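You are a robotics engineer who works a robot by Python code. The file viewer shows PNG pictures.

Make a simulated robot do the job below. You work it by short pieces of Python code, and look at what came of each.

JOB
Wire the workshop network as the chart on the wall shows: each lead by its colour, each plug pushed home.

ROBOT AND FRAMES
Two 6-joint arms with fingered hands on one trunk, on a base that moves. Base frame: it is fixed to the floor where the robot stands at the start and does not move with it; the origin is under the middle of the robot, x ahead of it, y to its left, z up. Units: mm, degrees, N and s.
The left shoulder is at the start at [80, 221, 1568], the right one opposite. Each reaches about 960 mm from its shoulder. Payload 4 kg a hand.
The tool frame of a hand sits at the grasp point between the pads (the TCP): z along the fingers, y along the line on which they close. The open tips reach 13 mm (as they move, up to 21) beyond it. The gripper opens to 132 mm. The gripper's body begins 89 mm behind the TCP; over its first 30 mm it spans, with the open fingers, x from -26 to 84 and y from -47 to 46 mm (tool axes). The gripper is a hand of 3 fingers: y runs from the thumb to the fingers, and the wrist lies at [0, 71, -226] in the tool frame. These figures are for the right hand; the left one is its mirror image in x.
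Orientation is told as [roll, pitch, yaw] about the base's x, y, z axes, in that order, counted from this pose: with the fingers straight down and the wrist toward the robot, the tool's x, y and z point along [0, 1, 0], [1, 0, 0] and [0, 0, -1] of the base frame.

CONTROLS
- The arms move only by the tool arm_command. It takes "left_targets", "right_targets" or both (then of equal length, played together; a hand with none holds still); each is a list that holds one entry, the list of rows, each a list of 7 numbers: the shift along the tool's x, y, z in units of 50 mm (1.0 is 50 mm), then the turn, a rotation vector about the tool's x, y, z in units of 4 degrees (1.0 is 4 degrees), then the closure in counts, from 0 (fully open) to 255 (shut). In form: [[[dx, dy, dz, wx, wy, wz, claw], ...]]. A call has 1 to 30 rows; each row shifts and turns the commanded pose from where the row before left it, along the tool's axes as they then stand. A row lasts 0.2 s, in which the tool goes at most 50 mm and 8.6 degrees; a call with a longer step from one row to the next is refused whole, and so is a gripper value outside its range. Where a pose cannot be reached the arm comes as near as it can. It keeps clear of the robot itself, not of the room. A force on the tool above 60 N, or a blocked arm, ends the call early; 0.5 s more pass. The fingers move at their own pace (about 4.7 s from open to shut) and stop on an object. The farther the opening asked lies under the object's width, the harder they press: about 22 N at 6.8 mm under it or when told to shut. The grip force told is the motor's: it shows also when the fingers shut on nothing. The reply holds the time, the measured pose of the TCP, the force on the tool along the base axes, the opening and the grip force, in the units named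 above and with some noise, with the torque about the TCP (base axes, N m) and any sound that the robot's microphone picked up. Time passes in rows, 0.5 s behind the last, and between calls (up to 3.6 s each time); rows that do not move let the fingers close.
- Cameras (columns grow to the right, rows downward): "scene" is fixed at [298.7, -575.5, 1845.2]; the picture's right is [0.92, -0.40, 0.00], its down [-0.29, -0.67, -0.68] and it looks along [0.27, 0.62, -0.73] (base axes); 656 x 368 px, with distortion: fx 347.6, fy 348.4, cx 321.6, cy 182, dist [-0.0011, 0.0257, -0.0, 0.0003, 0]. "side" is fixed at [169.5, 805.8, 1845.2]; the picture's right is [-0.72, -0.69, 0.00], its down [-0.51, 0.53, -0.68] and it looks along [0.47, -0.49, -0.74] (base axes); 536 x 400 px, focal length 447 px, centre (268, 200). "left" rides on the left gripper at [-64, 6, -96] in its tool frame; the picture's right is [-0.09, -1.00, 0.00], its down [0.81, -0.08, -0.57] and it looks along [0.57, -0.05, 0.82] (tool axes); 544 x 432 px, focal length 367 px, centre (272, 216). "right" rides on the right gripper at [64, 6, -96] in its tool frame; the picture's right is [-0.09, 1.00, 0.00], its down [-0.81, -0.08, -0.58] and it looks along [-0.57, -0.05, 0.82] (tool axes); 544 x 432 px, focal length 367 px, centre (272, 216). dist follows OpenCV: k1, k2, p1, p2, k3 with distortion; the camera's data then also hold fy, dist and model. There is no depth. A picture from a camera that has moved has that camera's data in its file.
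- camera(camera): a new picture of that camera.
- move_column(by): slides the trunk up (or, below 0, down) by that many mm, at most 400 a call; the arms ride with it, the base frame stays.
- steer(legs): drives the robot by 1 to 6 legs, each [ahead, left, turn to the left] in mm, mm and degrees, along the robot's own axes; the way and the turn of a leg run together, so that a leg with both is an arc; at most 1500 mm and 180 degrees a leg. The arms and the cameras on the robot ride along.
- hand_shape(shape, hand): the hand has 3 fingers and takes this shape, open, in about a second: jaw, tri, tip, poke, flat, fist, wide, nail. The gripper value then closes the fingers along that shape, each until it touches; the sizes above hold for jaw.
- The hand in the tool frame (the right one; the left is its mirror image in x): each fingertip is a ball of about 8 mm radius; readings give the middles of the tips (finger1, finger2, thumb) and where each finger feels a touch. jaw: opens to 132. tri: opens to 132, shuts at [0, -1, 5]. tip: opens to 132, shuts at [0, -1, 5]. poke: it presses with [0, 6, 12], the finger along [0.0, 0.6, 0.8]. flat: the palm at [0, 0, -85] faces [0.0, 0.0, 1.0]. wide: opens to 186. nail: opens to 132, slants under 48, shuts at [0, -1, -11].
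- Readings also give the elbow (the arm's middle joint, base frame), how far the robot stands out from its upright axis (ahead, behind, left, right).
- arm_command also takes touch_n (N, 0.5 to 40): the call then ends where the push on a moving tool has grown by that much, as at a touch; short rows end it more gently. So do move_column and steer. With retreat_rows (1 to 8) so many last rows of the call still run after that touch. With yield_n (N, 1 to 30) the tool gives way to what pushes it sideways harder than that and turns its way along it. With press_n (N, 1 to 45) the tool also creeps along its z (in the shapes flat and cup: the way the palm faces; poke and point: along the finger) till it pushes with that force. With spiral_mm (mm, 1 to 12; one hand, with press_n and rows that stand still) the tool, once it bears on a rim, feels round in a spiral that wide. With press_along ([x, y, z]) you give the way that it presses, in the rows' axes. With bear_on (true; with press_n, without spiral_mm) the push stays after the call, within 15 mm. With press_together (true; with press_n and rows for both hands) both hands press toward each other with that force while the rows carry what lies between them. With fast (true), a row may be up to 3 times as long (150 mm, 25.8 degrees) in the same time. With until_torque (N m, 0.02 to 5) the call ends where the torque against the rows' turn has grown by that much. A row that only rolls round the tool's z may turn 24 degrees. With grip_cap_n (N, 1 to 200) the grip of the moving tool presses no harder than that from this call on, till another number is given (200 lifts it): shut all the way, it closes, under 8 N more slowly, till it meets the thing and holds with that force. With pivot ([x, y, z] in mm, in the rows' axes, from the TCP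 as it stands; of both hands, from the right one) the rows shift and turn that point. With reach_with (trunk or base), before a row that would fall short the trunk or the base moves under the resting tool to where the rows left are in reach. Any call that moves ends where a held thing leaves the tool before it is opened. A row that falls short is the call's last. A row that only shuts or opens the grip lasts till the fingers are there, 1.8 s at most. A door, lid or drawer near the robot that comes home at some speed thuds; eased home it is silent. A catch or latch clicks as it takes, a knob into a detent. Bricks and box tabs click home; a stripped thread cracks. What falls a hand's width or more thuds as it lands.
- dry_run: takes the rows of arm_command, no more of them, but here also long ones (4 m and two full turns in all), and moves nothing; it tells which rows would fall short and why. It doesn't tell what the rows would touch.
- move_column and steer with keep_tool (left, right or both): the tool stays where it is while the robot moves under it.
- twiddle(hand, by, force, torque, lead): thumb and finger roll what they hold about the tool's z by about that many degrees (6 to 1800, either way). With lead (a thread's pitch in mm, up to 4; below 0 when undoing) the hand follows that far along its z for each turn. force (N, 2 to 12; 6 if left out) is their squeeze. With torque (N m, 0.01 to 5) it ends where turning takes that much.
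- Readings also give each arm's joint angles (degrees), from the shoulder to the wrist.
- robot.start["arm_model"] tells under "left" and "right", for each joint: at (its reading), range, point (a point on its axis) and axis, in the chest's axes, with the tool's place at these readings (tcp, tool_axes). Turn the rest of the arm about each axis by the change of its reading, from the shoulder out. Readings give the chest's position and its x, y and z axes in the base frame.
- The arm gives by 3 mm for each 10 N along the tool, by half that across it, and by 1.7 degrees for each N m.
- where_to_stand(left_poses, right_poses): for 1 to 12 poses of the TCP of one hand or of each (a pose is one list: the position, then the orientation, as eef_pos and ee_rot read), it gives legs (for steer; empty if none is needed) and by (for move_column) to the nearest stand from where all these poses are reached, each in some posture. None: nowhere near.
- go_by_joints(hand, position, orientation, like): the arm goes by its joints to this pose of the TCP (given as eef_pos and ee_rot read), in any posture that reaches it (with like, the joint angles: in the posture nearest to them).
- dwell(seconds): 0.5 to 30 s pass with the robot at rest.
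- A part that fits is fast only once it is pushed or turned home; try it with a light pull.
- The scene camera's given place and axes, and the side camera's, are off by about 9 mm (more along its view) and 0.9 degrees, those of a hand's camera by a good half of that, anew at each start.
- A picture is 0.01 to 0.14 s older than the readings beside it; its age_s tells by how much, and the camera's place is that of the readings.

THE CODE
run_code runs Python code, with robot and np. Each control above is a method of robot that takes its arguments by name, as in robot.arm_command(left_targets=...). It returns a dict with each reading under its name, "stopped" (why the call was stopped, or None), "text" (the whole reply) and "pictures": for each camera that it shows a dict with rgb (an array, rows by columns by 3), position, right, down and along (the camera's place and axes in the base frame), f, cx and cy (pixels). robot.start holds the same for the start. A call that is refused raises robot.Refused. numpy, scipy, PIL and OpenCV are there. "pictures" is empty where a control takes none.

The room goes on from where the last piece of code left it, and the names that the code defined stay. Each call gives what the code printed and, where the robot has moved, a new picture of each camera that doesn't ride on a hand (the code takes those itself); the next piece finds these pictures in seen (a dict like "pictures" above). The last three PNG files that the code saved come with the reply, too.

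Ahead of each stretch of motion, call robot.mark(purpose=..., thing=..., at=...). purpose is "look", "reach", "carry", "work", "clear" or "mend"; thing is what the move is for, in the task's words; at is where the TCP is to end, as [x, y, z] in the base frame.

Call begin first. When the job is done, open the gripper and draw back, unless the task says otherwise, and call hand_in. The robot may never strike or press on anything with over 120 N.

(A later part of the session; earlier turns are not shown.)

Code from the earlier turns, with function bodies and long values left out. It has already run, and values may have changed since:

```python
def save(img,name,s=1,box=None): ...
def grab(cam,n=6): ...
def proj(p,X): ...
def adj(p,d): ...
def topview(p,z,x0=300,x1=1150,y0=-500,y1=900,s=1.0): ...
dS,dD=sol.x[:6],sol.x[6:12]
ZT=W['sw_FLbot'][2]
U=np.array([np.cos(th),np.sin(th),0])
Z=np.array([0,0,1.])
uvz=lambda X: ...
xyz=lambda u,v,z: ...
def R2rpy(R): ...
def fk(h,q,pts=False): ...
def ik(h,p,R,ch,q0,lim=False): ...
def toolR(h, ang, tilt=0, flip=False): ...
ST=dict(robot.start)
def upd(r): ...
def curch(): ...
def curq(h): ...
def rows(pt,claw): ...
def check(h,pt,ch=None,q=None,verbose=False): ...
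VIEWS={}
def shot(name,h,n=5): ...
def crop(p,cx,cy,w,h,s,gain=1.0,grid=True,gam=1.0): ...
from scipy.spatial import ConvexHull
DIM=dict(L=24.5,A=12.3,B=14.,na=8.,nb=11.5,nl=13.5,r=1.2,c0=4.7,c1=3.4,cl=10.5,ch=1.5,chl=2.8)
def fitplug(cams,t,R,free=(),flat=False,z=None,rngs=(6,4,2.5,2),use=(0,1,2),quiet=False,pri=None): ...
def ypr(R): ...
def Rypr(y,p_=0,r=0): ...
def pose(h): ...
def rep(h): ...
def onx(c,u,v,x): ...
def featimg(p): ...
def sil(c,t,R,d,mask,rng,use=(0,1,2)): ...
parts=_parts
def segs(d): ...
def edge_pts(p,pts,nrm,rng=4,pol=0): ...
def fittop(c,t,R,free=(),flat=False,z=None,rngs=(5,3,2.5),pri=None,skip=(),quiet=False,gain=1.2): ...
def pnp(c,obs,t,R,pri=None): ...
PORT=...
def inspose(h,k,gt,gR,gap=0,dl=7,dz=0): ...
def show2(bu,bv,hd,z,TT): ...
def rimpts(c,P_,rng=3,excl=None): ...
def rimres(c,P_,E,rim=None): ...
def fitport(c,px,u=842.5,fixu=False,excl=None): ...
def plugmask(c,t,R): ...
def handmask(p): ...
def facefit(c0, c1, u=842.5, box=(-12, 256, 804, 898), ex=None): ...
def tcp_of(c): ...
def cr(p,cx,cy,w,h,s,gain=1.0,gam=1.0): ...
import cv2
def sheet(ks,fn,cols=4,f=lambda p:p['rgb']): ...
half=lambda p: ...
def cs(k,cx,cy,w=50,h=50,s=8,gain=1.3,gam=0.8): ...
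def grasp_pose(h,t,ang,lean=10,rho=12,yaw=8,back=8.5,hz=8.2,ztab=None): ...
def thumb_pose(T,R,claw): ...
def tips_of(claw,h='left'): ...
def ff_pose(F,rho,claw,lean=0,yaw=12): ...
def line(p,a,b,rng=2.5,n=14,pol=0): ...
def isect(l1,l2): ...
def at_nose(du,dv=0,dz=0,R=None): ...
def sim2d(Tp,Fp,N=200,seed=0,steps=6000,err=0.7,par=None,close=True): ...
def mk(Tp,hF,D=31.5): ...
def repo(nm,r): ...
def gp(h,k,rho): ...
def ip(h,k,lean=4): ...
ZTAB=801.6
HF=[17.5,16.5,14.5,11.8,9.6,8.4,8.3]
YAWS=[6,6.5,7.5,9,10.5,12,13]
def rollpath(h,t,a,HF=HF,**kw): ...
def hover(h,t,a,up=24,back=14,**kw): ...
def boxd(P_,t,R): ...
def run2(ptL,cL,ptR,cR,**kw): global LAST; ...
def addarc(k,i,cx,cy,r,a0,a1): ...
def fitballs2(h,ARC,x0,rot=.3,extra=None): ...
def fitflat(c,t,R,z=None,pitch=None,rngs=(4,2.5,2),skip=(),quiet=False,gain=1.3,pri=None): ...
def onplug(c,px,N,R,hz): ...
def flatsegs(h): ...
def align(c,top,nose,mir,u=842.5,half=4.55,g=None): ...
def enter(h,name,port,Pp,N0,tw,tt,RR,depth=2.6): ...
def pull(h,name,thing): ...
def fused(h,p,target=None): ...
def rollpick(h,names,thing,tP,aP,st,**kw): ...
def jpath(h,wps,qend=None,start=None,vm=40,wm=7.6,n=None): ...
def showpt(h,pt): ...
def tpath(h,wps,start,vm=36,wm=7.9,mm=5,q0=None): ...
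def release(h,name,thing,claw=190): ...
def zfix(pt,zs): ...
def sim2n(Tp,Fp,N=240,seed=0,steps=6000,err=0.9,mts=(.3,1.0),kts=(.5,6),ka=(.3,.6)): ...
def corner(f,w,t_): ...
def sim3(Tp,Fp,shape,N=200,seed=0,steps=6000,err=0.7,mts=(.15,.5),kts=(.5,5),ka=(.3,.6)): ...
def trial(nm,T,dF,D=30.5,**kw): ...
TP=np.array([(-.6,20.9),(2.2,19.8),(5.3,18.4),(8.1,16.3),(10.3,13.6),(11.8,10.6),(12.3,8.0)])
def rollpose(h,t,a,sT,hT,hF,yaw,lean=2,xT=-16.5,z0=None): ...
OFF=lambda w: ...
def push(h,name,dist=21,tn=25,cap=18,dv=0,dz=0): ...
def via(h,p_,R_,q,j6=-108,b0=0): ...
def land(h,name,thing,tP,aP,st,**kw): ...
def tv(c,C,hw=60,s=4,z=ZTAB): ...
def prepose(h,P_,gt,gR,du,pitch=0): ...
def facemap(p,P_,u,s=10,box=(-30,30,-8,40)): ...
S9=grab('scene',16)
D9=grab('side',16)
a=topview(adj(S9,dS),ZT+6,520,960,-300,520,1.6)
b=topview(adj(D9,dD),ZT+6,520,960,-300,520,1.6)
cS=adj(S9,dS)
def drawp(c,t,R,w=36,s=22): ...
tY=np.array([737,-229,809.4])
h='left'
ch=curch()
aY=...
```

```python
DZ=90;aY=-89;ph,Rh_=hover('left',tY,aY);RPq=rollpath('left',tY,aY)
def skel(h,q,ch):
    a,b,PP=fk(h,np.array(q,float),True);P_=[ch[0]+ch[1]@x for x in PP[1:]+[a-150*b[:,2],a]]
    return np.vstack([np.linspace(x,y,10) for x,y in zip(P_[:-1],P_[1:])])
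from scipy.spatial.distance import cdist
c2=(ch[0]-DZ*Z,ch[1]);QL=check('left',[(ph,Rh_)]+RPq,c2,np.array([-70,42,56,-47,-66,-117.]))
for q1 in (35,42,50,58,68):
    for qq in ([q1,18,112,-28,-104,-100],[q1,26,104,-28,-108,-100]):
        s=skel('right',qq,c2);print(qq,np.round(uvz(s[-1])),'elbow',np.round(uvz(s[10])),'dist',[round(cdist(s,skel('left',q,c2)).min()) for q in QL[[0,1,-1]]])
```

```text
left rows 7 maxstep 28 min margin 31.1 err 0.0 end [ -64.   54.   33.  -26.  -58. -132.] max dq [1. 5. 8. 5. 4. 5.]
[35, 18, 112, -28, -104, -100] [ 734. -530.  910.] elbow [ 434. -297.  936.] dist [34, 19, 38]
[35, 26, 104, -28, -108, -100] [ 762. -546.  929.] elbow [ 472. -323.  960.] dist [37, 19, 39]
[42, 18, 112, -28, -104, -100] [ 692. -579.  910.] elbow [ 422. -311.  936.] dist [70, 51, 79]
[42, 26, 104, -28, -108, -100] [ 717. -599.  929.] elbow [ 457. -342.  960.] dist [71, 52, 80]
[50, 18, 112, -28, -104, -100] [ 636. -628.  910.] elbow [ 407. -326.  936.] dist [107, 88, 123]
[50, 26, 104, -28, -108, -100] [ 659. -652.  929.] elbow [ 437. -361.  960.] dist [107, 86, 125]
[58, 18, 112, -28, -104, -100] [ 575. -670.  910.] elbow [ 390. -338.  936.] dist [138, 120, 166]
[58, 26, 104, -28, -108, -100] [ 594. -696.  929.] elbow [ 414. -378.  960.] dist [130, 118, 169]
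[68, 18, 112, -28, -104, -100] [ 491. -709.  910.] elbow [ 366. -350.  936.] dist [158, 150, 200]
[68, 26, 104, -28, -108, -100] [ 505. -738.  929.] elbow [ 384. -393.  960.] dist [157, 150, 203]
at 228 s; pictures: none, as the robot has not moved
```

```python
for q in QL[[0,1,-1]]: print(np.round([uvz(x) for x in skel('left',q,c2)[[0,10,20,30,40,50,59]]]).tolist())
for qq in ([68,10,112,-28,-98,-110],[68,10,120,-28,-104,-100],[75,10,120,-28,-104,-100],[82,10,120,-28,-104,-100],[82,16,113,-28,-104,-100],[88,16,113,-28,-104,-100]):
    s=skel('right',qq,c2);Dm=cdist(s,skel('left',QL[1],c2));i,j=np.unravel_index(Dm.argmin(),Dm.shape)
    print(qq,np.round([uvz(x) for x in s[[0,10,20,30,40,50,59]]]).tolist(),'dist',[round(cdist(s,skel('left',q,c2)).min()) for q in QL[[0,1,-1]]],i,j)
```

```text
[[309.0, 232.0, 1280.0], [404.0, -13.0, 1011.0], [445.0, -120.0, 996.0], [527.0, -333.0, 1043.0], [581.0, -355.0, 1004.0], [610.0, -367.0, 990.0], [647.0, -387.0, 846.0]]
[[309.0, 232.0, 1280.0], [404.0, -24.0, 1021.0], [443.0, -130.0, 994.0], [524.0, -347.0, 1019.0], [578.0, -369.0, 980.0], [606.0, -380.0, 966.0], [643.0, -400.0, 822.0]]
[[309.0, 232.0, 1280.0], [452.0, -62.0, 1093.0], [499.0, -159.0, 1051.0], [601.0, -368.0, 1042.0], [640.0, -388.0, 987.0], [662.0, -399.0, 964.0], [657.0, -403.0, 815.0]]
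[68, 10, 112, -28, -98, -110] [[309.0, -209.0, 1280.0], [348.0, -304.0, 918.0], [390.0, -409.0, 944.0], [464.0, -592.0, 1067.0], [443.0, -627.0, 1010.0], [428.0, -645.0, 986.0], [467.0, -665.0, 842.0]] dist [159, 152, 198] 7 24
[68, 10, 120, -28, -104, -100] [[309.0, -209.0, 1280.0], [348.0, -304.0, 918.0], [388.0, -405.0, 959.0], [455.0, -570.0, 1109.0], [435.0, -606.0, 1052.0], [420.0, -624.0, 1027.0], [472.0, -663.0, 892.0]] dist [159, 152, 198] 7 24
[75, 10, 120, -28, -104, -100] [[309.0, -209.0, 1280.0], [336.0, -308.0, 918.0], [364.0, -413.0, 959.0], [410.0, -585.0, 1109.0], [386.0, -618.0, 1052.0], [369.0, -634.0, 1027.0], [416.0, -680.0, 892.0]] dist [168, 161, 206] 7 24
[82, 10, 120, -28, -104, -100] [[309.0, -209.0, 1280.0], [324.0, -311.0, 918.0], [338.0, -418.0, 959.0], [363.0, -594.0, 1109.0], [335.0, -624.0, 1052.0], [317.0, -638.0, 1027.0], [358.0, -689.0, 892.0]] dist [176, 171, 213] 7 24
[82, 16, 113, -28, -104, -100] [[309.0, -209.0, 1280.0], [329.0, -348.0, 930.0], [344.0, -456.0, 970.0], [369.0, -635.0, 1116.0], [341.0, -663.0, 1059.0], [322.0, -677.0, 1034.0], [363.0, -726.0, 898.0]] dist [182, 177, 220] 7 25
[88, 16, 113, -28, -104, -100] [[309.0, -209.0, 1280.0], [314.0, -349.0, 930.0], [318.0, -458.0, 970.0], [324.0, -639.0, 1116.0], [293.0, -664.0, 1059.0], [273.0, -676.0, 1034.0], [309.0, -728.0, 898.0]] dist [191, 187, 227] 6 25
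at 228 s; pictures: none, as the robot has not moved
```

```python
pR,RR0=pose('right');pL,RL0=pose('left');qL=curq('left')
qh,e=ik('left',ph+DZ*Z,Rh_,ch,np.array([-70,42,56,-47,-66,-117.]))
print(R2rpy(RL0),R2rpy(Rh_),qh)
q1=via('left',xyz(745,250,935),toolR('left',-5,2),[0,15,105,-30,-105,-115])
q2=via('left',xyz(720,-80,936),toolR('left',-58,2),[-42,20,95,-35,-95,-120])
N=29
ptL=jpath('left',[q1,q2,qh],n=N,start=(pL,RL0))
ptR=jpath('right',[(pR-5*U+12*Z,RR0),(pR-22*U+38*Z,RR0),[8,12,111,-30,-107,-98],[78,16,116,-28,-106,-100]],n=N-5,start=(pR,RR0));ptR+=ptR[-1:]*5
QA=check('left',ptL);QB=check('right',ptR)
showpt('left',ptL);print();showpt('right',ptR)
print([round(cdist(skel('left',a,ch),skel('right',b,ch)).min()) for a,b in zip(QA,QB)])
print([np.round(uvz(skel('left',a,ch)[10])).tolist() for a in QA[::3]])
print(robot.dry_run(left_targets=[rows(ptL,192)],right_targets=[rows(ptR,195)])['text'][:800])
print(np.abs(np.array(rows(ptL,192))).max(0), max(np.linalg.norm(r[3:6])*4 for r in rows(ptL,192)),max(np.linalg.norm(r[3:6])*4 for r in rows(ptR,192)))
```

```text
[  0.441  -9.277 -43.226] [  2.     16.215 175.   ] [ -68.898   38.54    63.195  -42.32   -63.355 -125.243]
tilt 0 [  -6.    9.  114.  -40. -105. -120.]
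tilt 0 [ -44.   18.  101.  -33.  -94. -129.]
left rows 29 maxstep 36 min margin 4.2 err 0.0 end [ -69.   39.   63.  -42.  -63. -125.] max dq [5. 3. 5. 2. 4. 1.]
right rows 29 maxstep 34 min margin 8.0 err 0.0 end [  78.   16.  116.  -28. -106. -100.] max dq [4. 1. 5. 1. 4. 2.]
[684. 561. 931.] [  0.  -9. -43.] low 112.0
[689. 550. 931.] [  1.  -9. -45.] low 112.0
[698. 525. 930.] [  1.  -8. -49.] low 112.0
[708. 491. 930.] [  1.  -7. -54.] low 112.0
[717. 457. 930.] [  1.  -5. -60.] low 113.0
[724. 422. 930.] [  2.  -4. -65.] low 114.0
[730. 387. 931.] [  2.  -3. -71.] low 115.0
[735. 352. 932.] [  2.  -2. -77.] low 117.0
[739. 316. 933.] [  2.  -1. -83.] low 118.0
[742. 281. 934.] [  2.  -1. -90.] low 119.0
[745. 245. 935.] [  2.   0. -96.] low 120.0
[748. 210. 935.] [   2.    0. -102.] low 121.0
[749. 174. 935.] [   2.    0. -108.] low 121.0
[750. 139. 935.] [   1.    0. -114.] low 121.0
[748. 103. 935.] [   1.   -0. -120.] low 120.0
[745.  68. 935.] [   1.   -1. -126.] low 120.0
[741.  32. 935.] [   1.   -1. -132.] low 120.0
[736.  -3. 935.] [   1.   -1. -137.] low 120.0
[729. -38. 935.] [   2.   -1. -142.] low 120.0
[722. -73. 936.] [   2.   -0. -147.] low 121.0
[ 714. -108.  936.] [   2.    1. -152.] low 121.0
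[ 707. -143.  936.] [   3.    2. -156.] low 121.0
[ 701. -178.  936.] [   3.    4. -160.] low 119.0
[ 695. -213.  935.] [   3.    5. -164.] low 118.0
[ 688. -248.  934.] [   3.    7. -168.] low 116.0
[ 680. -282.  934.] [   3.    9. -172.] low 115.0
[ 671. -317.  934.] [   2.   12. -176.] low 114.0
[ 660. -351.  935.] [  2.  14. 179.] low 113.0
[ 652. -375.  936.] [  2.  15. 176.] low 113.0
[ 647. -387.  936.] [  2.  16. 175.] low 114.0

[ 815. -205.  857.] [ -9.  -9. 114.] low 38.0
[ 811. -205.  868.] [ -9.  -9. 114.] low 49.0
[ 797. -206.  889.] [ -9.  -9. 114.] low 69.0
[ 790. -221.  914.] [-11. -10. 111.] low 95.0
[ 788. -252.  927.] [-13. -11. 106.] low 107.0
[ 784. -285.  936.] [-14. -11. 101.] low 115.0
[ 778. -318.  940.] [-15. -11.  97.] low 120.0
[ 770. -351.  944.] [-16. -12.  93.] low 124.0
[ 760. -383.  948.] [-16. -12.  89.] low 127.0
[ 747. -415.  951.] [-17. -12.  86.] low 131.0
[ 733. -445.  955.] [-17. -12.  82.] low 134.0
[ 716. -474.  958.] [-18. -12.  78.] low 137.0
[ 698. -503.  961.] [-18. -12.  74.] low 141.0
[ 677. -530.  964.] [-19. -12.  70.] low 144.0
[ 655. -555.  968.] [-19. -12.  67.] low 147.0
[ 632. -580.  971.] [-20. -12.  63.] low 150.0
[ 607. -602.  974.] [-20. -12.  59.] low 154.0
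[ 580. -623.  978.] [-21. -12.  55.] low 157.0
[ 553. -643.  982.] [-21. -12.  52.] low 161.0
[ 524. -661.  986.] [-22. -12.  48.] low 165.0
[ 494. -677.  990.] [-22. -12.  45.] low 170.0
[ 464. -691.  995.] [-23. -12.  41.] low 174.0
[ 433. -703.  999.] [-23. -12.  38.] low 179.0
[ 410. -711. 1003.] [-24. -12.  35.] low 183.0
[ 399. -715. 1005.] [-24. -12.  34.] low 185.0
[ 399. -715. 1005.] [-24. -12.  34.] low 185.0
[ 399. -715. 1005.] [-24. -12.  34.] low 185.0
[ 399. -715. 1005.] [-24. -12.  34.] low 185.0
[ 399. -715. 1005.] [-24. -12.  34.] low 185.0
[ 399. -715. 1005.] [-24. -12.  34.] low 185.0
[442, 442, 442, 442, 442, 442, 442, 442, 442, 442, 442, 441, 441, 440, 432, 418, 403, 387, 370, 353, 334, 316, 299, 280, 260, 238, 217, 197, 183, 176]
[[447.0, 338.0, 1036.0], [441.0, 301.0, 1024.0], [423.0, 259.0, 1012.0], [409.0, 229.0, 1007.0], [408.0, 204.0, 1008.0], [415.0, 176.0, 1013.0], [421.0, 141.0, 1022.0], [421.0, 101.0, 1035.0], [418.0, 54.0, 1057.0], [409.0, 4.0, 1087.0]]
every row is in reach
left fingertips at the last pose, as now bent (base frame): [[706.0, -184.0, 922.0], [704.0, -208.0, 922.0], [750.0, -200.0, 936.0]]
right fingertips at the last pose, as now bent (base frame): [[593.0, -559.0, 999.0], [604.0, -578.0, 1008.0], [557.0, -596.0, 994.0]]
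[  0.71    0.711   0.104   0.509   0.174   1.564 192.   ] 6.278733042712353 5.683587570032707
at 228 s; pictures: scene, side
```

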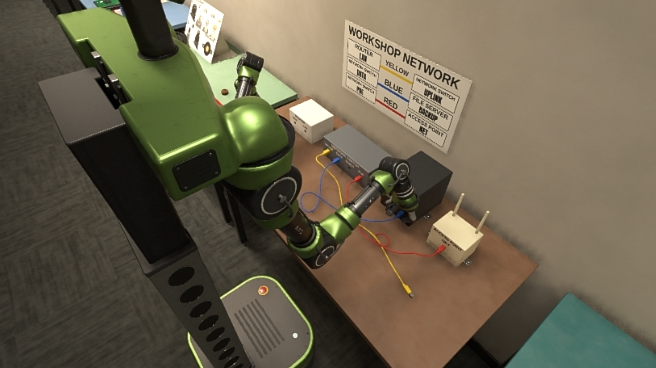

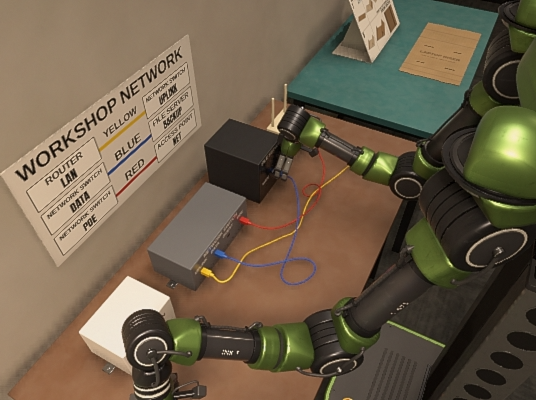

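```python
h='left';COL='yellow'
robot.mark(purpose='reach',thing='free plug of the yellow lead',at=ph.tolist())
run2(ptL,192,ptR,195)
p=shot('yB0',h,8);c,st=fused(h,p,ph+DZ*Z)
print(ST['chest position'],proj(c,tY))
save(p['rgb'],'a.png',2)
q=proj(c,tY);save(crop(p,q[0],q[1]+10,80,100,9,1.3),'b.png')
```

```text
t 235.5 stopped None | uvz [ 646.491 -388.08   932.355] read [ 644.77  -386.494  932.6  ] rpy [  1.69   16.05  175.128] F(uvz) [1.345 0.349 0.7  ] w 33.3 g 0.1 tips [[-11.4, 23.9, 4.6], [11.8, 24.0, 4.5], [0.0, -24.8, 3.7]] q [ -69.2   37.9   64.1  -42.5  -64.  -125.2]
t 235.5 stopped None | uvz [ 397.025 -716.144 1002.886] read [ 397.045 -715.328 1003.6  ] rpy [-23.641 -11.598  34.585] F(uvz) [-0.298 -1.059  0.1  ] w 31.3 g 0.0 tips [[12.7, 23.8, 4.3], [-11.7, 23.6, 4.7], [0.6, -25.4, 3.9]] q [  78.5   15.5  116.8  -27.4 -106.  -100.5]
[220.6, 69.8, 1370.2] [235.154 136.993]
at 236 s; pictures: scene, side, a.png, b.png
```

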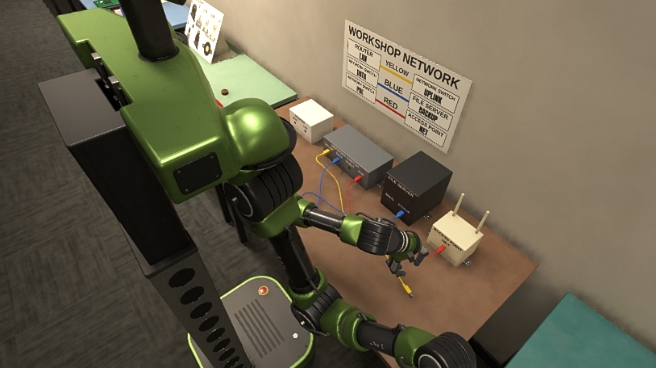

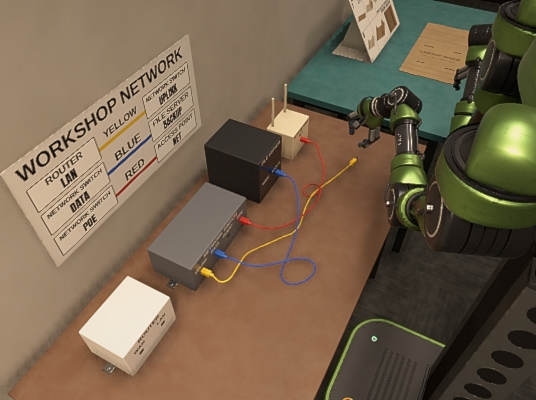

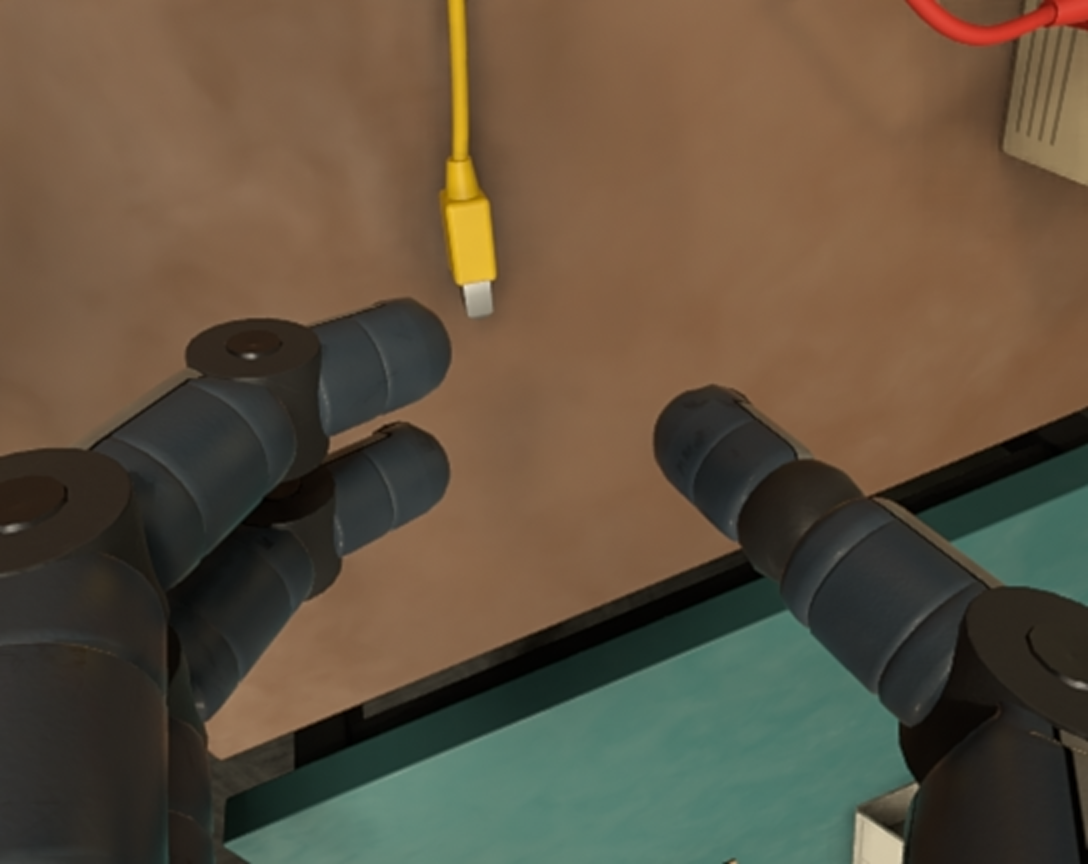

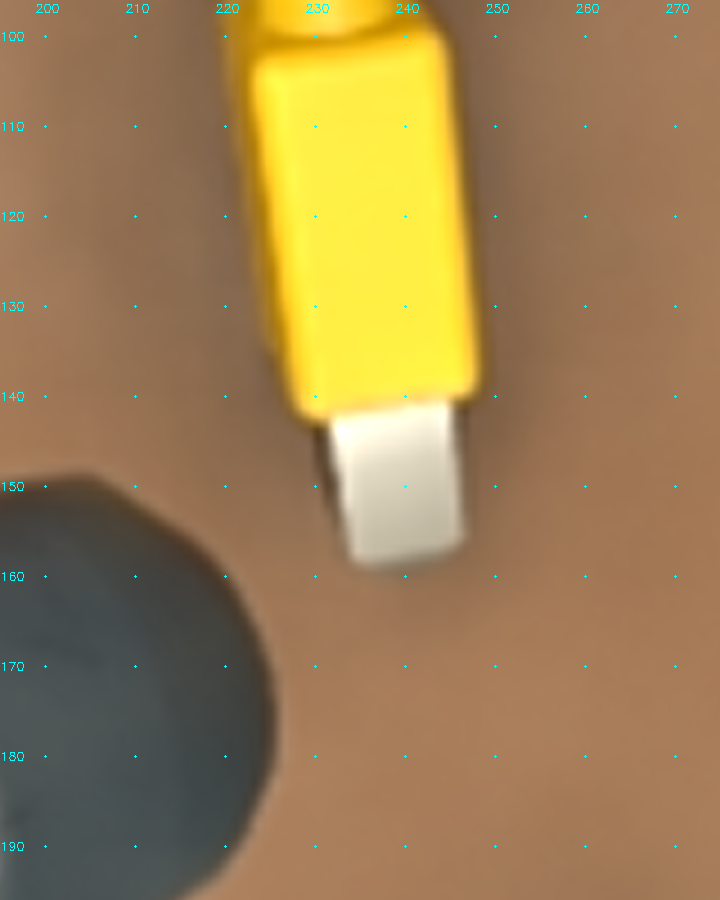

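```python
tP0,R1,d=fitplug([c],tY+[1,0,0],Rypr(-89,0,90),flat=True,z=809.4,rngs=(4,3,2));c_hi=c
D10=grab('side',16);S10=grab('scene',16)
cD=adj(D10,dD);print(proj(cD,PORT['LAN']),proj(cD,PORT['UPLINK']))
save(np.hstack([crop(D10,155,335,80,80,11,1.1),crop(S10,308,124,40,40,22,1.1)]),'c.png')
robot.mark(purpose='reach',thing='free plug of the yellow lead',at=ph.tolist())
LAST=upd(robot.move_column(by=-88));rep('left');rep('right')
p=shot('yB1',h,8);c,st=fused(h,p)
tP,R1,d=fitplug([c],tP0,R1,flat=True,z=809.4,rngs=(6,4,3,2));save(fitplug.im,'a.png');print(ST['chest position'])
```

```text
plug uvz [ 648.745 -420.249  809.398] ypr [-86.954  -0.     90.001] {} med res 0.18 px n 153 sd [0.045 0.085 0.022 0.02  0.02  0.138]
[162.594 321.897] [201.92  269.593]
t 237.2 stopped None | uvz [ 644.968 -388.115  845.412] read [ 645.212 -387.138  845.3  ] rpy [  1.518  15.958 175.05 ] F(uvz) [-1.248 -0.376  0.4  ] w 33.3 g 0.1 tips [[-11.4, 23.9, 4.6], [11.8, 24.0, 4.5], [0.0, -24.8, 3.7]] q [ -69.2   38.    64.1  -42.5  -64.  -125.2]
t 237.2 stopped None | uvz [ 397.431 -717.145  916.414] read [ 396.455 -715.578  915.4  ] rpy [-23.715 -11.643  34.584] F(uvz) [-0.057  0.535 -0.2  ] w 31.3 g 0.1 tips [[12.7, 23.8, 4.3], [-11.7, 23.6, 4.7], [0.6, -25.4, 3.9]] q [  78.6   15.6  116.8  -27.4 -105.9 -100.6]
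plug uvz [ 647.322 -419.231  809.388] ypr [-87.213  -0.005  90.002] {} med res 0.33 px n 208 sd [0.028 0.09  0.023 0.021 0.02  0.086]
[221.0, 70.0, 1282.9]
at 237 s; pictures: scene, side, c.png, a.png
```

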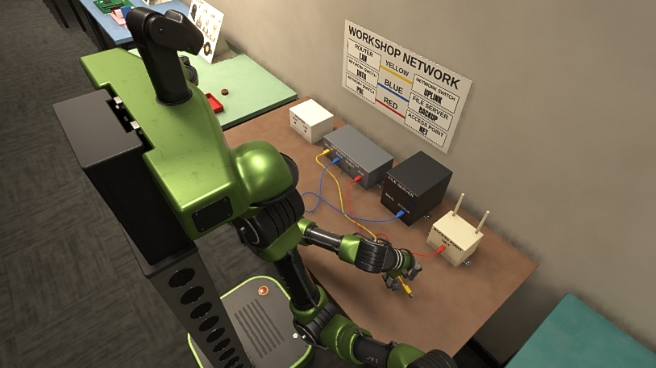

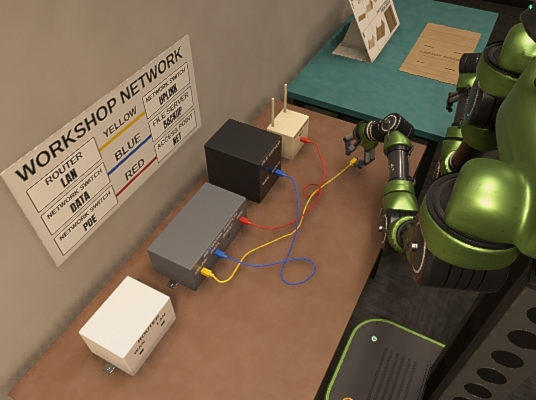

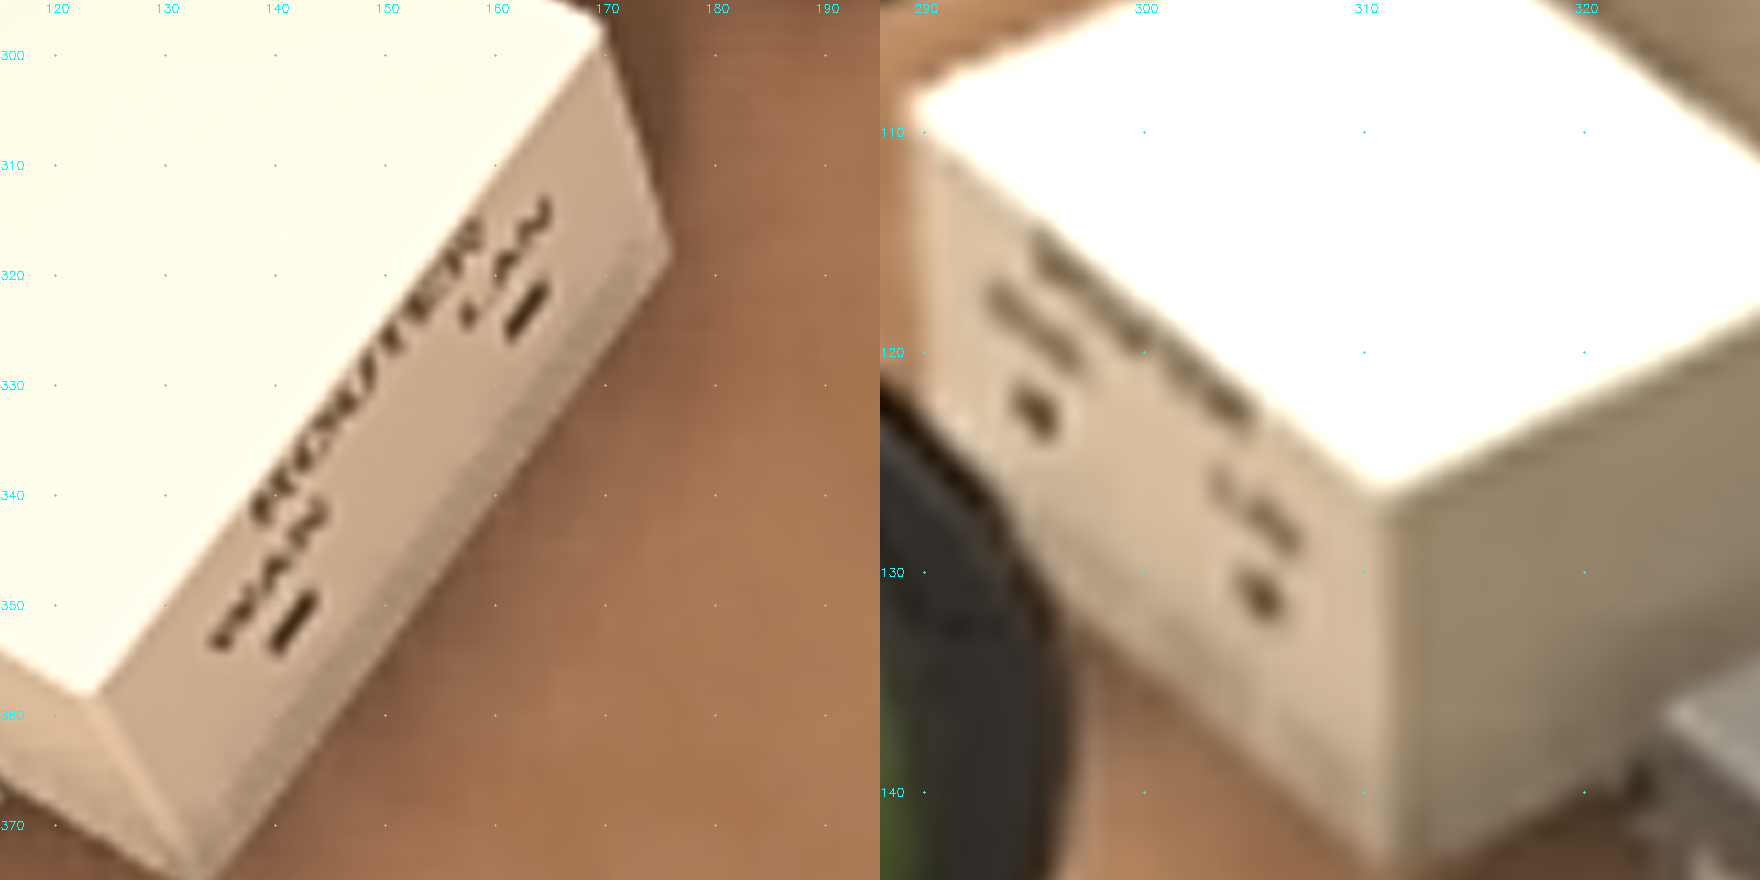

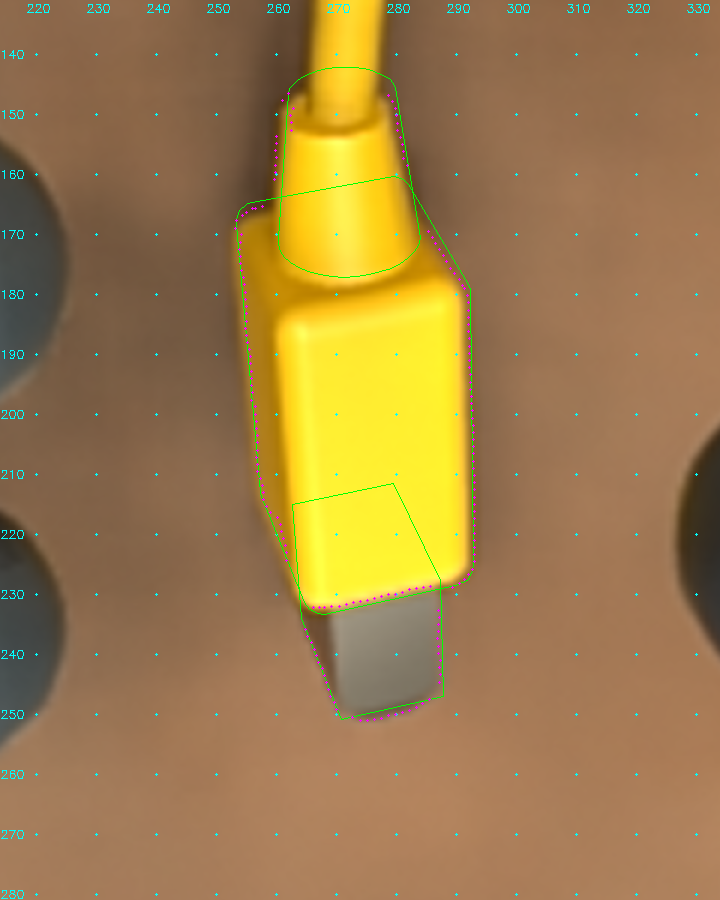

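```python
_=fitplug([c],tP,R1,flat=True,z=None,rngs=(3,2))
_=fitplug([c,c_hi],tP,R1,flat=True,z=None,rngs=(4,3,2))
aP=ypr(R1)[0]
RP_,p,c,tt,RR=land(h,'yB2','free plug of the yellow lead',tP,aP,st)
print([ (k,LAST[k]) for k in LAST if 'touch' in k])
print([uvz(tt+RR@x)-[0,0,ZTAB] for x in p['tips']])
```

```text
plug uvz [ 647.487 -421.008  807.517] ypr [-86.902  -0.008  90.004] {} med res 0.41 px n 182 sd [0.095 0.227 0.285 0.02  0.02  0.095]
plug uvz [ 648.511 -423.785  804.249] ypr [-84.948  -0.011  89.997] {} med res 0.73 px n 295 sd [0.099 0.25  0.29  0.022 0.021 0.114]
left rows 13 maxstep 5 min margin 32.9 err 0.0 end [ -64.   53.   35.  -27.  -59. -130.] max dq [1. 4. 7. 5. 1. 4.]
t 239.1 stopped None | uvz [ 643.493 -400.006  823.015] read [ 642.043 -397.674  823.4  ] rpy [  2.176  16.431 176.675] F(uvz) [0.216 0.77  3.5  ] w 11.6 g 0.0 tips [[-12.0, 13.4, 4.7], [12.0, 12.0, 4.3], [-0.5, -14.9, 4.1]] q [ -70.    40.    56.7  -45.8  -61.3 -118.8]
    left_touch [None, None, [3.1, -15.3, 14.3]]
target [ 642.628 -399.505  822.38 ] at [ 642.768 -398.84   823.207]
[('left_touch', [None, None, [3.1, -15.3, 14.3]])]
[array([ 635.846, -383.957,   12.875]), array([ 628.952, -406.933,   14.529]), array([ 657.492, -403.553,   21.874])]
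at 239 s; pictures: scene, side, a.png
```

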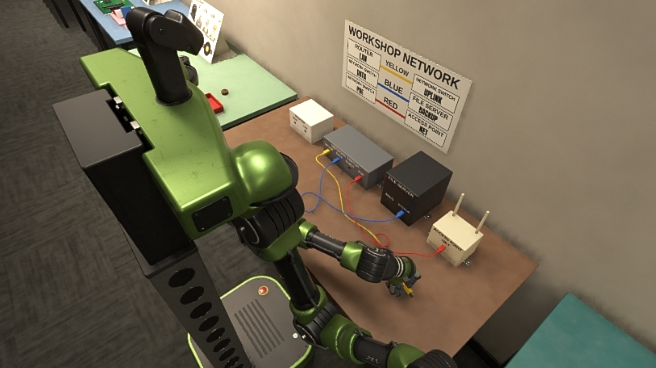

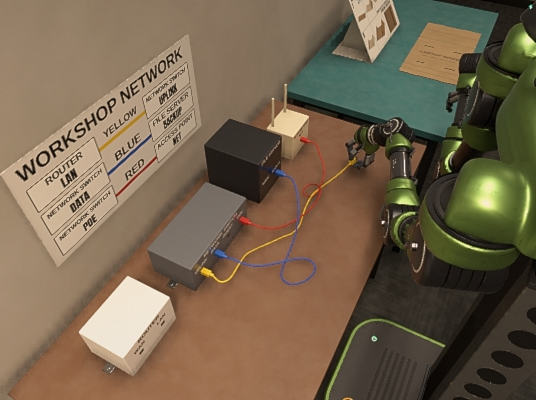

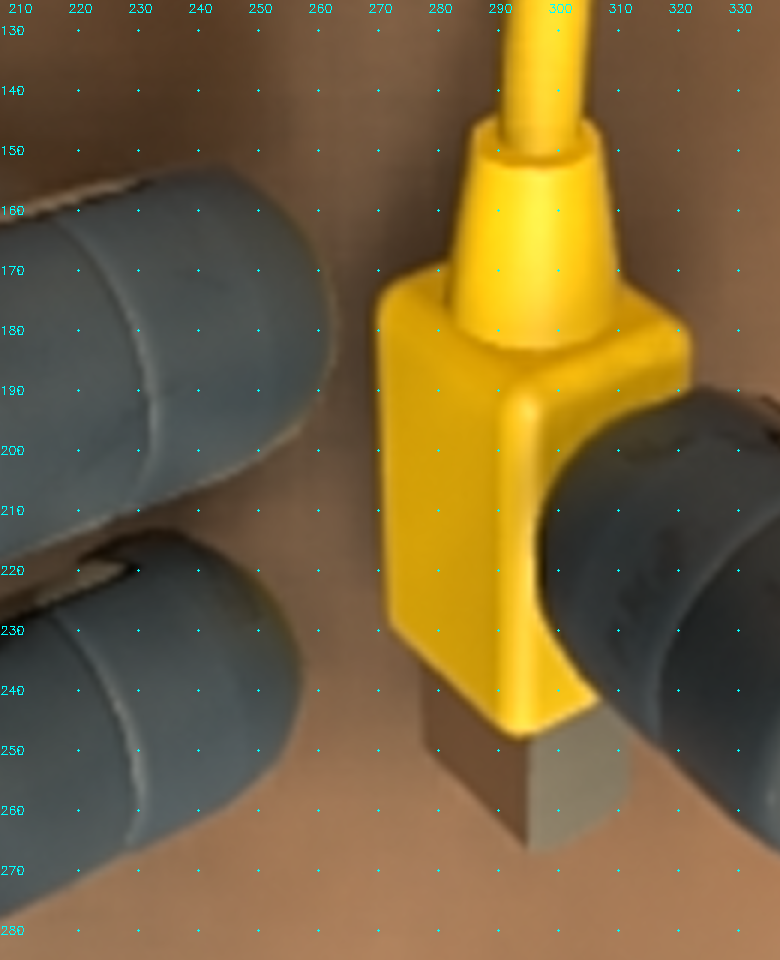

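```python
print(list(VIEWS))
n=Rypr(aP)[:,0];s=np.cross(Z,n)
for r0 in (65,115):
    t2,R2,_=fitplug([c],tP+4*s+1.5*Z,Rypr(aP,0,r0),rngs=(6,4,3,2));print((t2-tP)@n,(t2-tP)@s,(t2-tP)[2])
    if r0==65: im0=fitplug.im
save(np.hstack([im0,fitplug.im]),'a.png')
T=tt+RR@p['tips'][2];print('thumb',(T-tP)@n,(T-tP)@s-6.25,T[2]-ZTAB)
```

```text
['l1', 'l2', 'l3', 'l4', 'l5', 'l5b', 'l6', 'l7', 'l8', 'l9', 'l10', 'l11', 'l12', 'l13', 'l14', 'l15', 'l16', 'l17', 'l18', 'l19', 'l20', 'l21', 'l22', 'l23', 'l24', 'l25', 'l26', 'l27', 'l27b', 'l28', 'l29', 'l30', 'l30b', 'l31', 'l32', 'l33', 'l34', 'l35', 'l36', 'l37', 'l38', 'l39', 'l40', 'l41', 'l42', 'l43', 'l44', 'l45', 'l46', 'r1', 'l47', 'l48', 'r2', 'r3', 'r4', 'r5', 'r6', 'r7', 'r8', 'r9', 'r10', 'r11', 'r12', 'r13', 'r14', 'r15', 'r16', 'r17', 'r18', 'r19', 'r20', 'r21', 'r22', 'r23', 'r24', 'r25', 'r26', 'r27', 'r28', 'r29', 'r30', 'r31', 'r32', 'r33', 'r34', 'r35', 'r36', 'r37', 'r38', 'r39', 'r40', 'r41', 'r42', 'yB0', 'yB1', 'yB2']
plug uvz [ 650.131 -421.489  807.455] ypr [-86.191   0.983  73.003] {} med res 0.13 px n 168 sd [0.08  0.224 0.258 0.436 0.39  0.121]
1.5721759396198087 3.24285008115577 -1.933881275460294
plug uvz [ 653.183 -411.802  814.442] ypr [-69.065  30.178 107.525] {} med res 0.23 px n 50 sd [0.176 0.314 0.34  0.24  0.501 0.36 ]
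-8.551237175866492 4.052738296022463 5.053958171849672
thumb -17.554957818717273 0.15876795931181764 21.87392148930178
at 239 s; pictures: a.png
```

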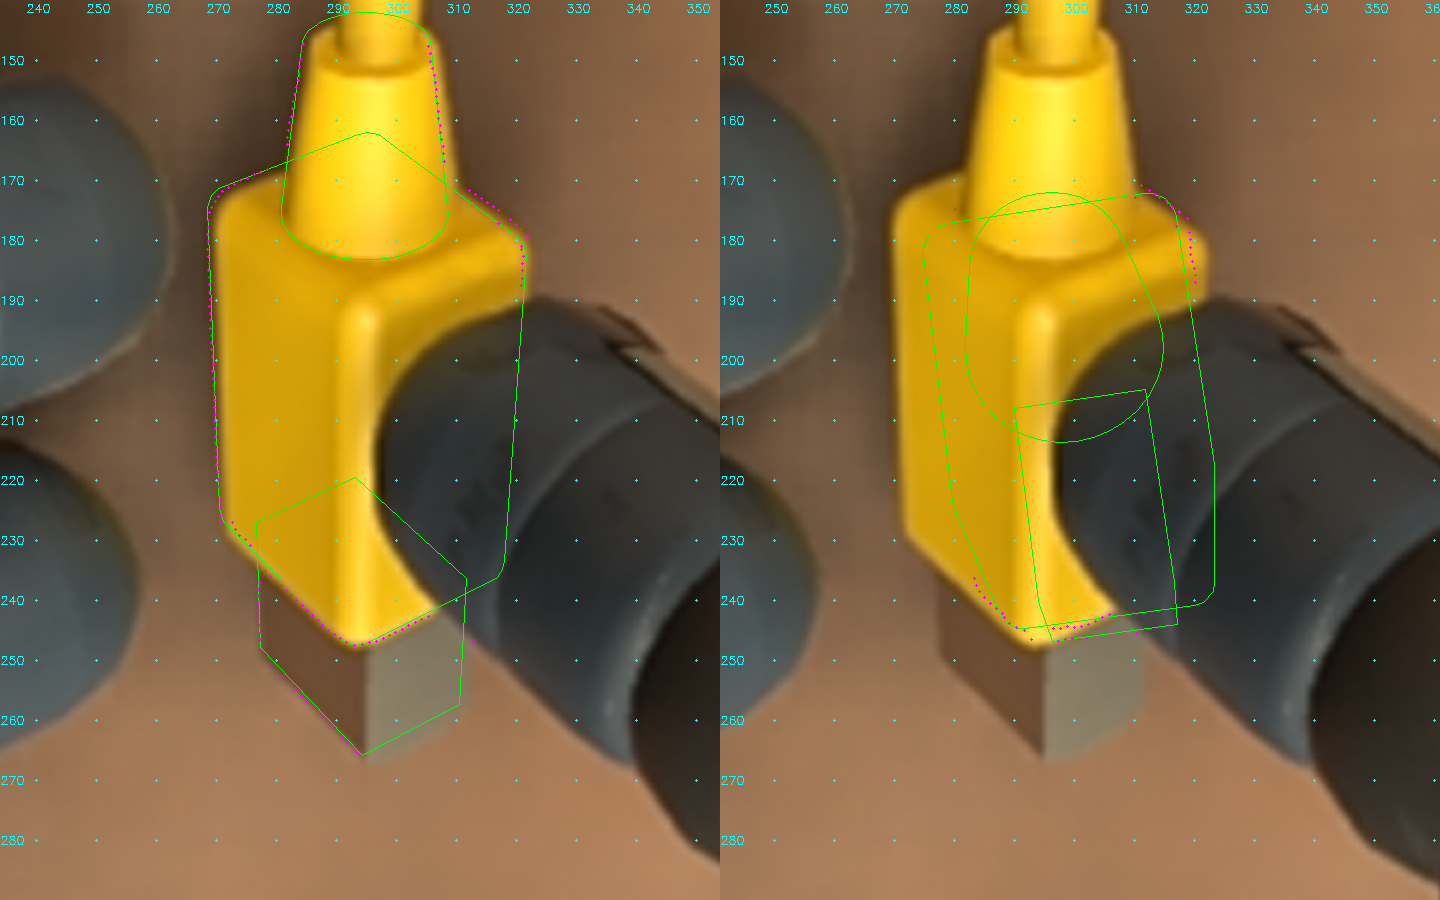

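```python
sel=[]
for k,v in VIEWS.items():
    if 'tips' not in v or 'tool' not in v: continue
    t_,R_=v['tool'];tp=v['tips'];T=t_+R_@tp[2]
    if T[2]-ZTAB<26 and tp[0][1]<16: print(k,np.round(uvz(t_),1),'thumb',np.round(uvz(T)-[0,0,ZTAB],1),'f1 h %.1f'%((t_+R_@tp[0])[2]-ZTAB),tp.tolist(),np.round(R2rpy(R_)));sel.append(k)
```

```text
l12 [ 667.  -527.5  820.3] thumb [ 678.4 -530.2   16.7] f1 h 13.1 [[-12.4, 10.0, 3.5], [12.6, 13.0, 5.3], [0.0, -11.7, 2.5]] [   8.    3. -176.]
l13 [ 667.5 -527.1  817.7] thumb [ 677.  -529.6   14.2] f1 h 8.0 [[-12.3, 11.0, 5.7], [11.6, 11.1, 5.4], [0.1, -9.8, 2.1]] [  12.    0. -176.]
l16 [760.8 221.3 819.7] thumb [763.2 234.   19.9] f1 h 7.6 [[-11.9, 12.2, 5.0], [11.8, 13.6, 5.2], [0.3, -12.6, 3.5]] [  6.  23. -82.]
l20 [761.3 227.4 817.4] thumb [760.7 240.2  12. ] f1 h 9.4 [[-12.3, 12.6, 4.8], [11.2, 12.7, 4.8], [-0.2, -12.8, 3.6]] [  9.  -1. -70.]
l36 [753.4 240.4 819.1] thumb [754.3 254.6  16.1] f1 h 10.7 [[-12.3, 13.7, 5.1], [12.1, 13.3, 5.2], [0.2, -14.0, 2.7]] [  2.   5. -77.]
l39 [750.9 227.6 821.4] thumb [752.8 244.2  22.3] f1 h 9.5 [[-12.6, 14.0, 5.0], [12.0, 15.1, 4.8], [1.0, -16.3, 4.5]] [  0.  24. -77.]
l40 [750.  232.2 817. ] thumb [751.1 247.   10.9] f1 h 10.2 [[-11.8, 14.9, 5.4], [12.0, 15.1, 4.8], [0.2, -14.9, 4.2]] [  0.  -1. -77.]
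l41 [750.1 232.2 816.5] thumb [750.8 245.3  10.6] f1 h 10.3 [[-11.6, 12.6, 4.7], [12.3, 13.7, 5.2], [-0.1, -13.1, 4.1]] [  0.  -1. -77.]
r3 [657.4 103.6 828.1] thumb [672.4 107.5  23.5] f1 h 21.0 [[11.9, 14.9, 4.6], [-12.7, 14.7, 4.3], [0.2, -15.4, 3.5]] [  -2.    2. -150.]
r4 [670.9 104.3 815.7] thumb [686.  109.9  10.1] f1 h 9.6 [[11.9, 14.9, 4.6], [-12.8, 14.9, 6.3], [0.4, -16.2, 3.5]] [  -2.   -2. -143.]
r5 [670.9 103.7 815.5] thumb [682.8 107.9   9.5] f1 h 8.7 [[12.3, 10.3, 5.1], [-12.0, 12.2, 6.4], [0.6, -12.8, 4.0]] [  -2.   -2. -143.]
r13 [619.   89.7 826. ] thumb [633.5  94.6  21. ] f1 h 18.0 [[11.5, 13.1, 5.6], [-12.6, 13.9, 4.7], [0.0, -15.2, 4.0]] [  -2.    2. -146.]
r14 [631.7  92.7 815.3] thumb [646.   99.6   9.4] f1 h 8.9 [[11.0, 15.2, 5.0], [-12.6, 13.9, 4.7], [0.0, -16.0, 3.8]] [  -2.   -2. -139.]
r15 [631.2  91.3 815.4] thumb [642.3  96.5   9.8] f1 h 8.7 [[11.5, 11.9, 5.2], [-11.7, 12.7, 5.0], [0.1, -12.4, 3.6]] [  -2.   -2. -139.]
r22 [640.6 238.1 829.3] thumb [627.6 243.7  23.2] f1 h 21.8 [[12.5, 13.7, 5.0], [-12.6, 14.0, 4.9], [-0.5, -13.9, 5.0]] [ -2.   2. -11.]
r23 [628.9 247.7 816.4] thumb [615.6 252.8  10.8] f1 h 9.8 [[12.1, 14.5, 5.0], [-11.6, 15.5, 5.1], [0.5, -14.3, 3.6]] [-2. -2. -4.]
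r24 [636.7 240.5 823.8] thumb [623.  245.6  22.5] f1 h 13.7 [[11.7, 12.7, 4.7], [-12.4, 13.2, 5.1], [-0.3, -14.1, 3.8]] [-2. 16. -6.]
r25 [629.5 245.8 818.8] thumb [614.1 250.7  16.6] f1 h 9.3 [[11.7, 13.2, 4.8], [-12.4, 13.2, 5.1], [-0.2, -15.6, 4.2]] [-2. 13. -3.]
r26 [624.8 248.9 815.1] thumb [611.5 252.9   9.4] f1 h 8.5 [[11.4, 14.6, 5.1], [-12.8, 14.4, 5.1], [-0.1, -14.0, 3.6]] [-2. -2. -2.]
r27 [625.  248.6 814.7] thumb [613.4 252.5  10.1] f1 h 7.9 [[12.0, 11.7, 5.2], [-12.8, 14.4, 5.1], [0.2, -12.3, 2.5]] [-2. -2. -2.]
r34 [604.6 261.6 825.5] thumb [591.  268.9  24.4] f1 h 15.3 [[12.1, 11.9, 4.8], [-11.7, 13.4, 4.0], [0.3, -15.1, 3.6]] [ -5.  15. -12.]
r35 [596.5 266.9 821.9] thumb [582.6 273.9  20.7] f1 h 11.6 [[12.1, 11.9, 4.8], [-11.7, 13.4, 4.0], [0.3, -15.1, 3.6]] [ -5.  15. -11.]
r36 [590.5 272.  816.5] thumb [577.6 277.1  10.1] f1 h 10.0 [[11.6, 14.4, 4.5], [-12.0, 14.5, 5.5], [-0.4, -14.0, 4.3]] [-5. -2. -9.]
r37 [591.8 270.7 815.2] thumb [581.6 275.9   9.7] f1 h 8.4 [[11.6, 12.0, 4.7], [-12.0, 14.5, 5.5], [0.8, -11.6, 3.4]] [-5. -2. -9.]
yB2 [ 642.8 -398.8  823.2] thumb [ 657.5 -403.6   21.9] f1 h 12.9 [[-12.0, 13.4, 4.7], [12.0, 12.0, 4.3], [-0.5, -14.9, 4.1]] [  2.  16. 177.]
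at 239 s; pictures: none, as the robot has not moved
```

```python
ims=[]
for k in ['l39','r3','r13','r24','r34','yB2']:
    im=crop(VIEWS[k],272,205,130,160,4,1.4,grid=False)
    if k[0]=='r': im=np.ascontiguousarray(im[:,::-1])
    cv2.putText(im,k,(5,25),0,.9,(0,255,255),2);ims.append(im)
save(np.vstack([np.hstack(ims[:3]),np.hstack(ims[3:])]),'a.png')
ims=[]
for k in ['l40','r4','r25','r26','r35','r36']:
    im=crop(VIEWS[k],272,205,130,160,4,1.4,grid=False)
    if k[0]=='r': im=np.ascontiguousarray(im[:,::-1])
    cv2.putText(im,k,(5,25),0,.9,(0,255,255),2);ims.append(im)
save(np.vstack([np.hstack(ims[:3]),np.hstack(ims[3:])]),'b.png')
```

```text
at 239 s; pictures: a.png, b.png
```

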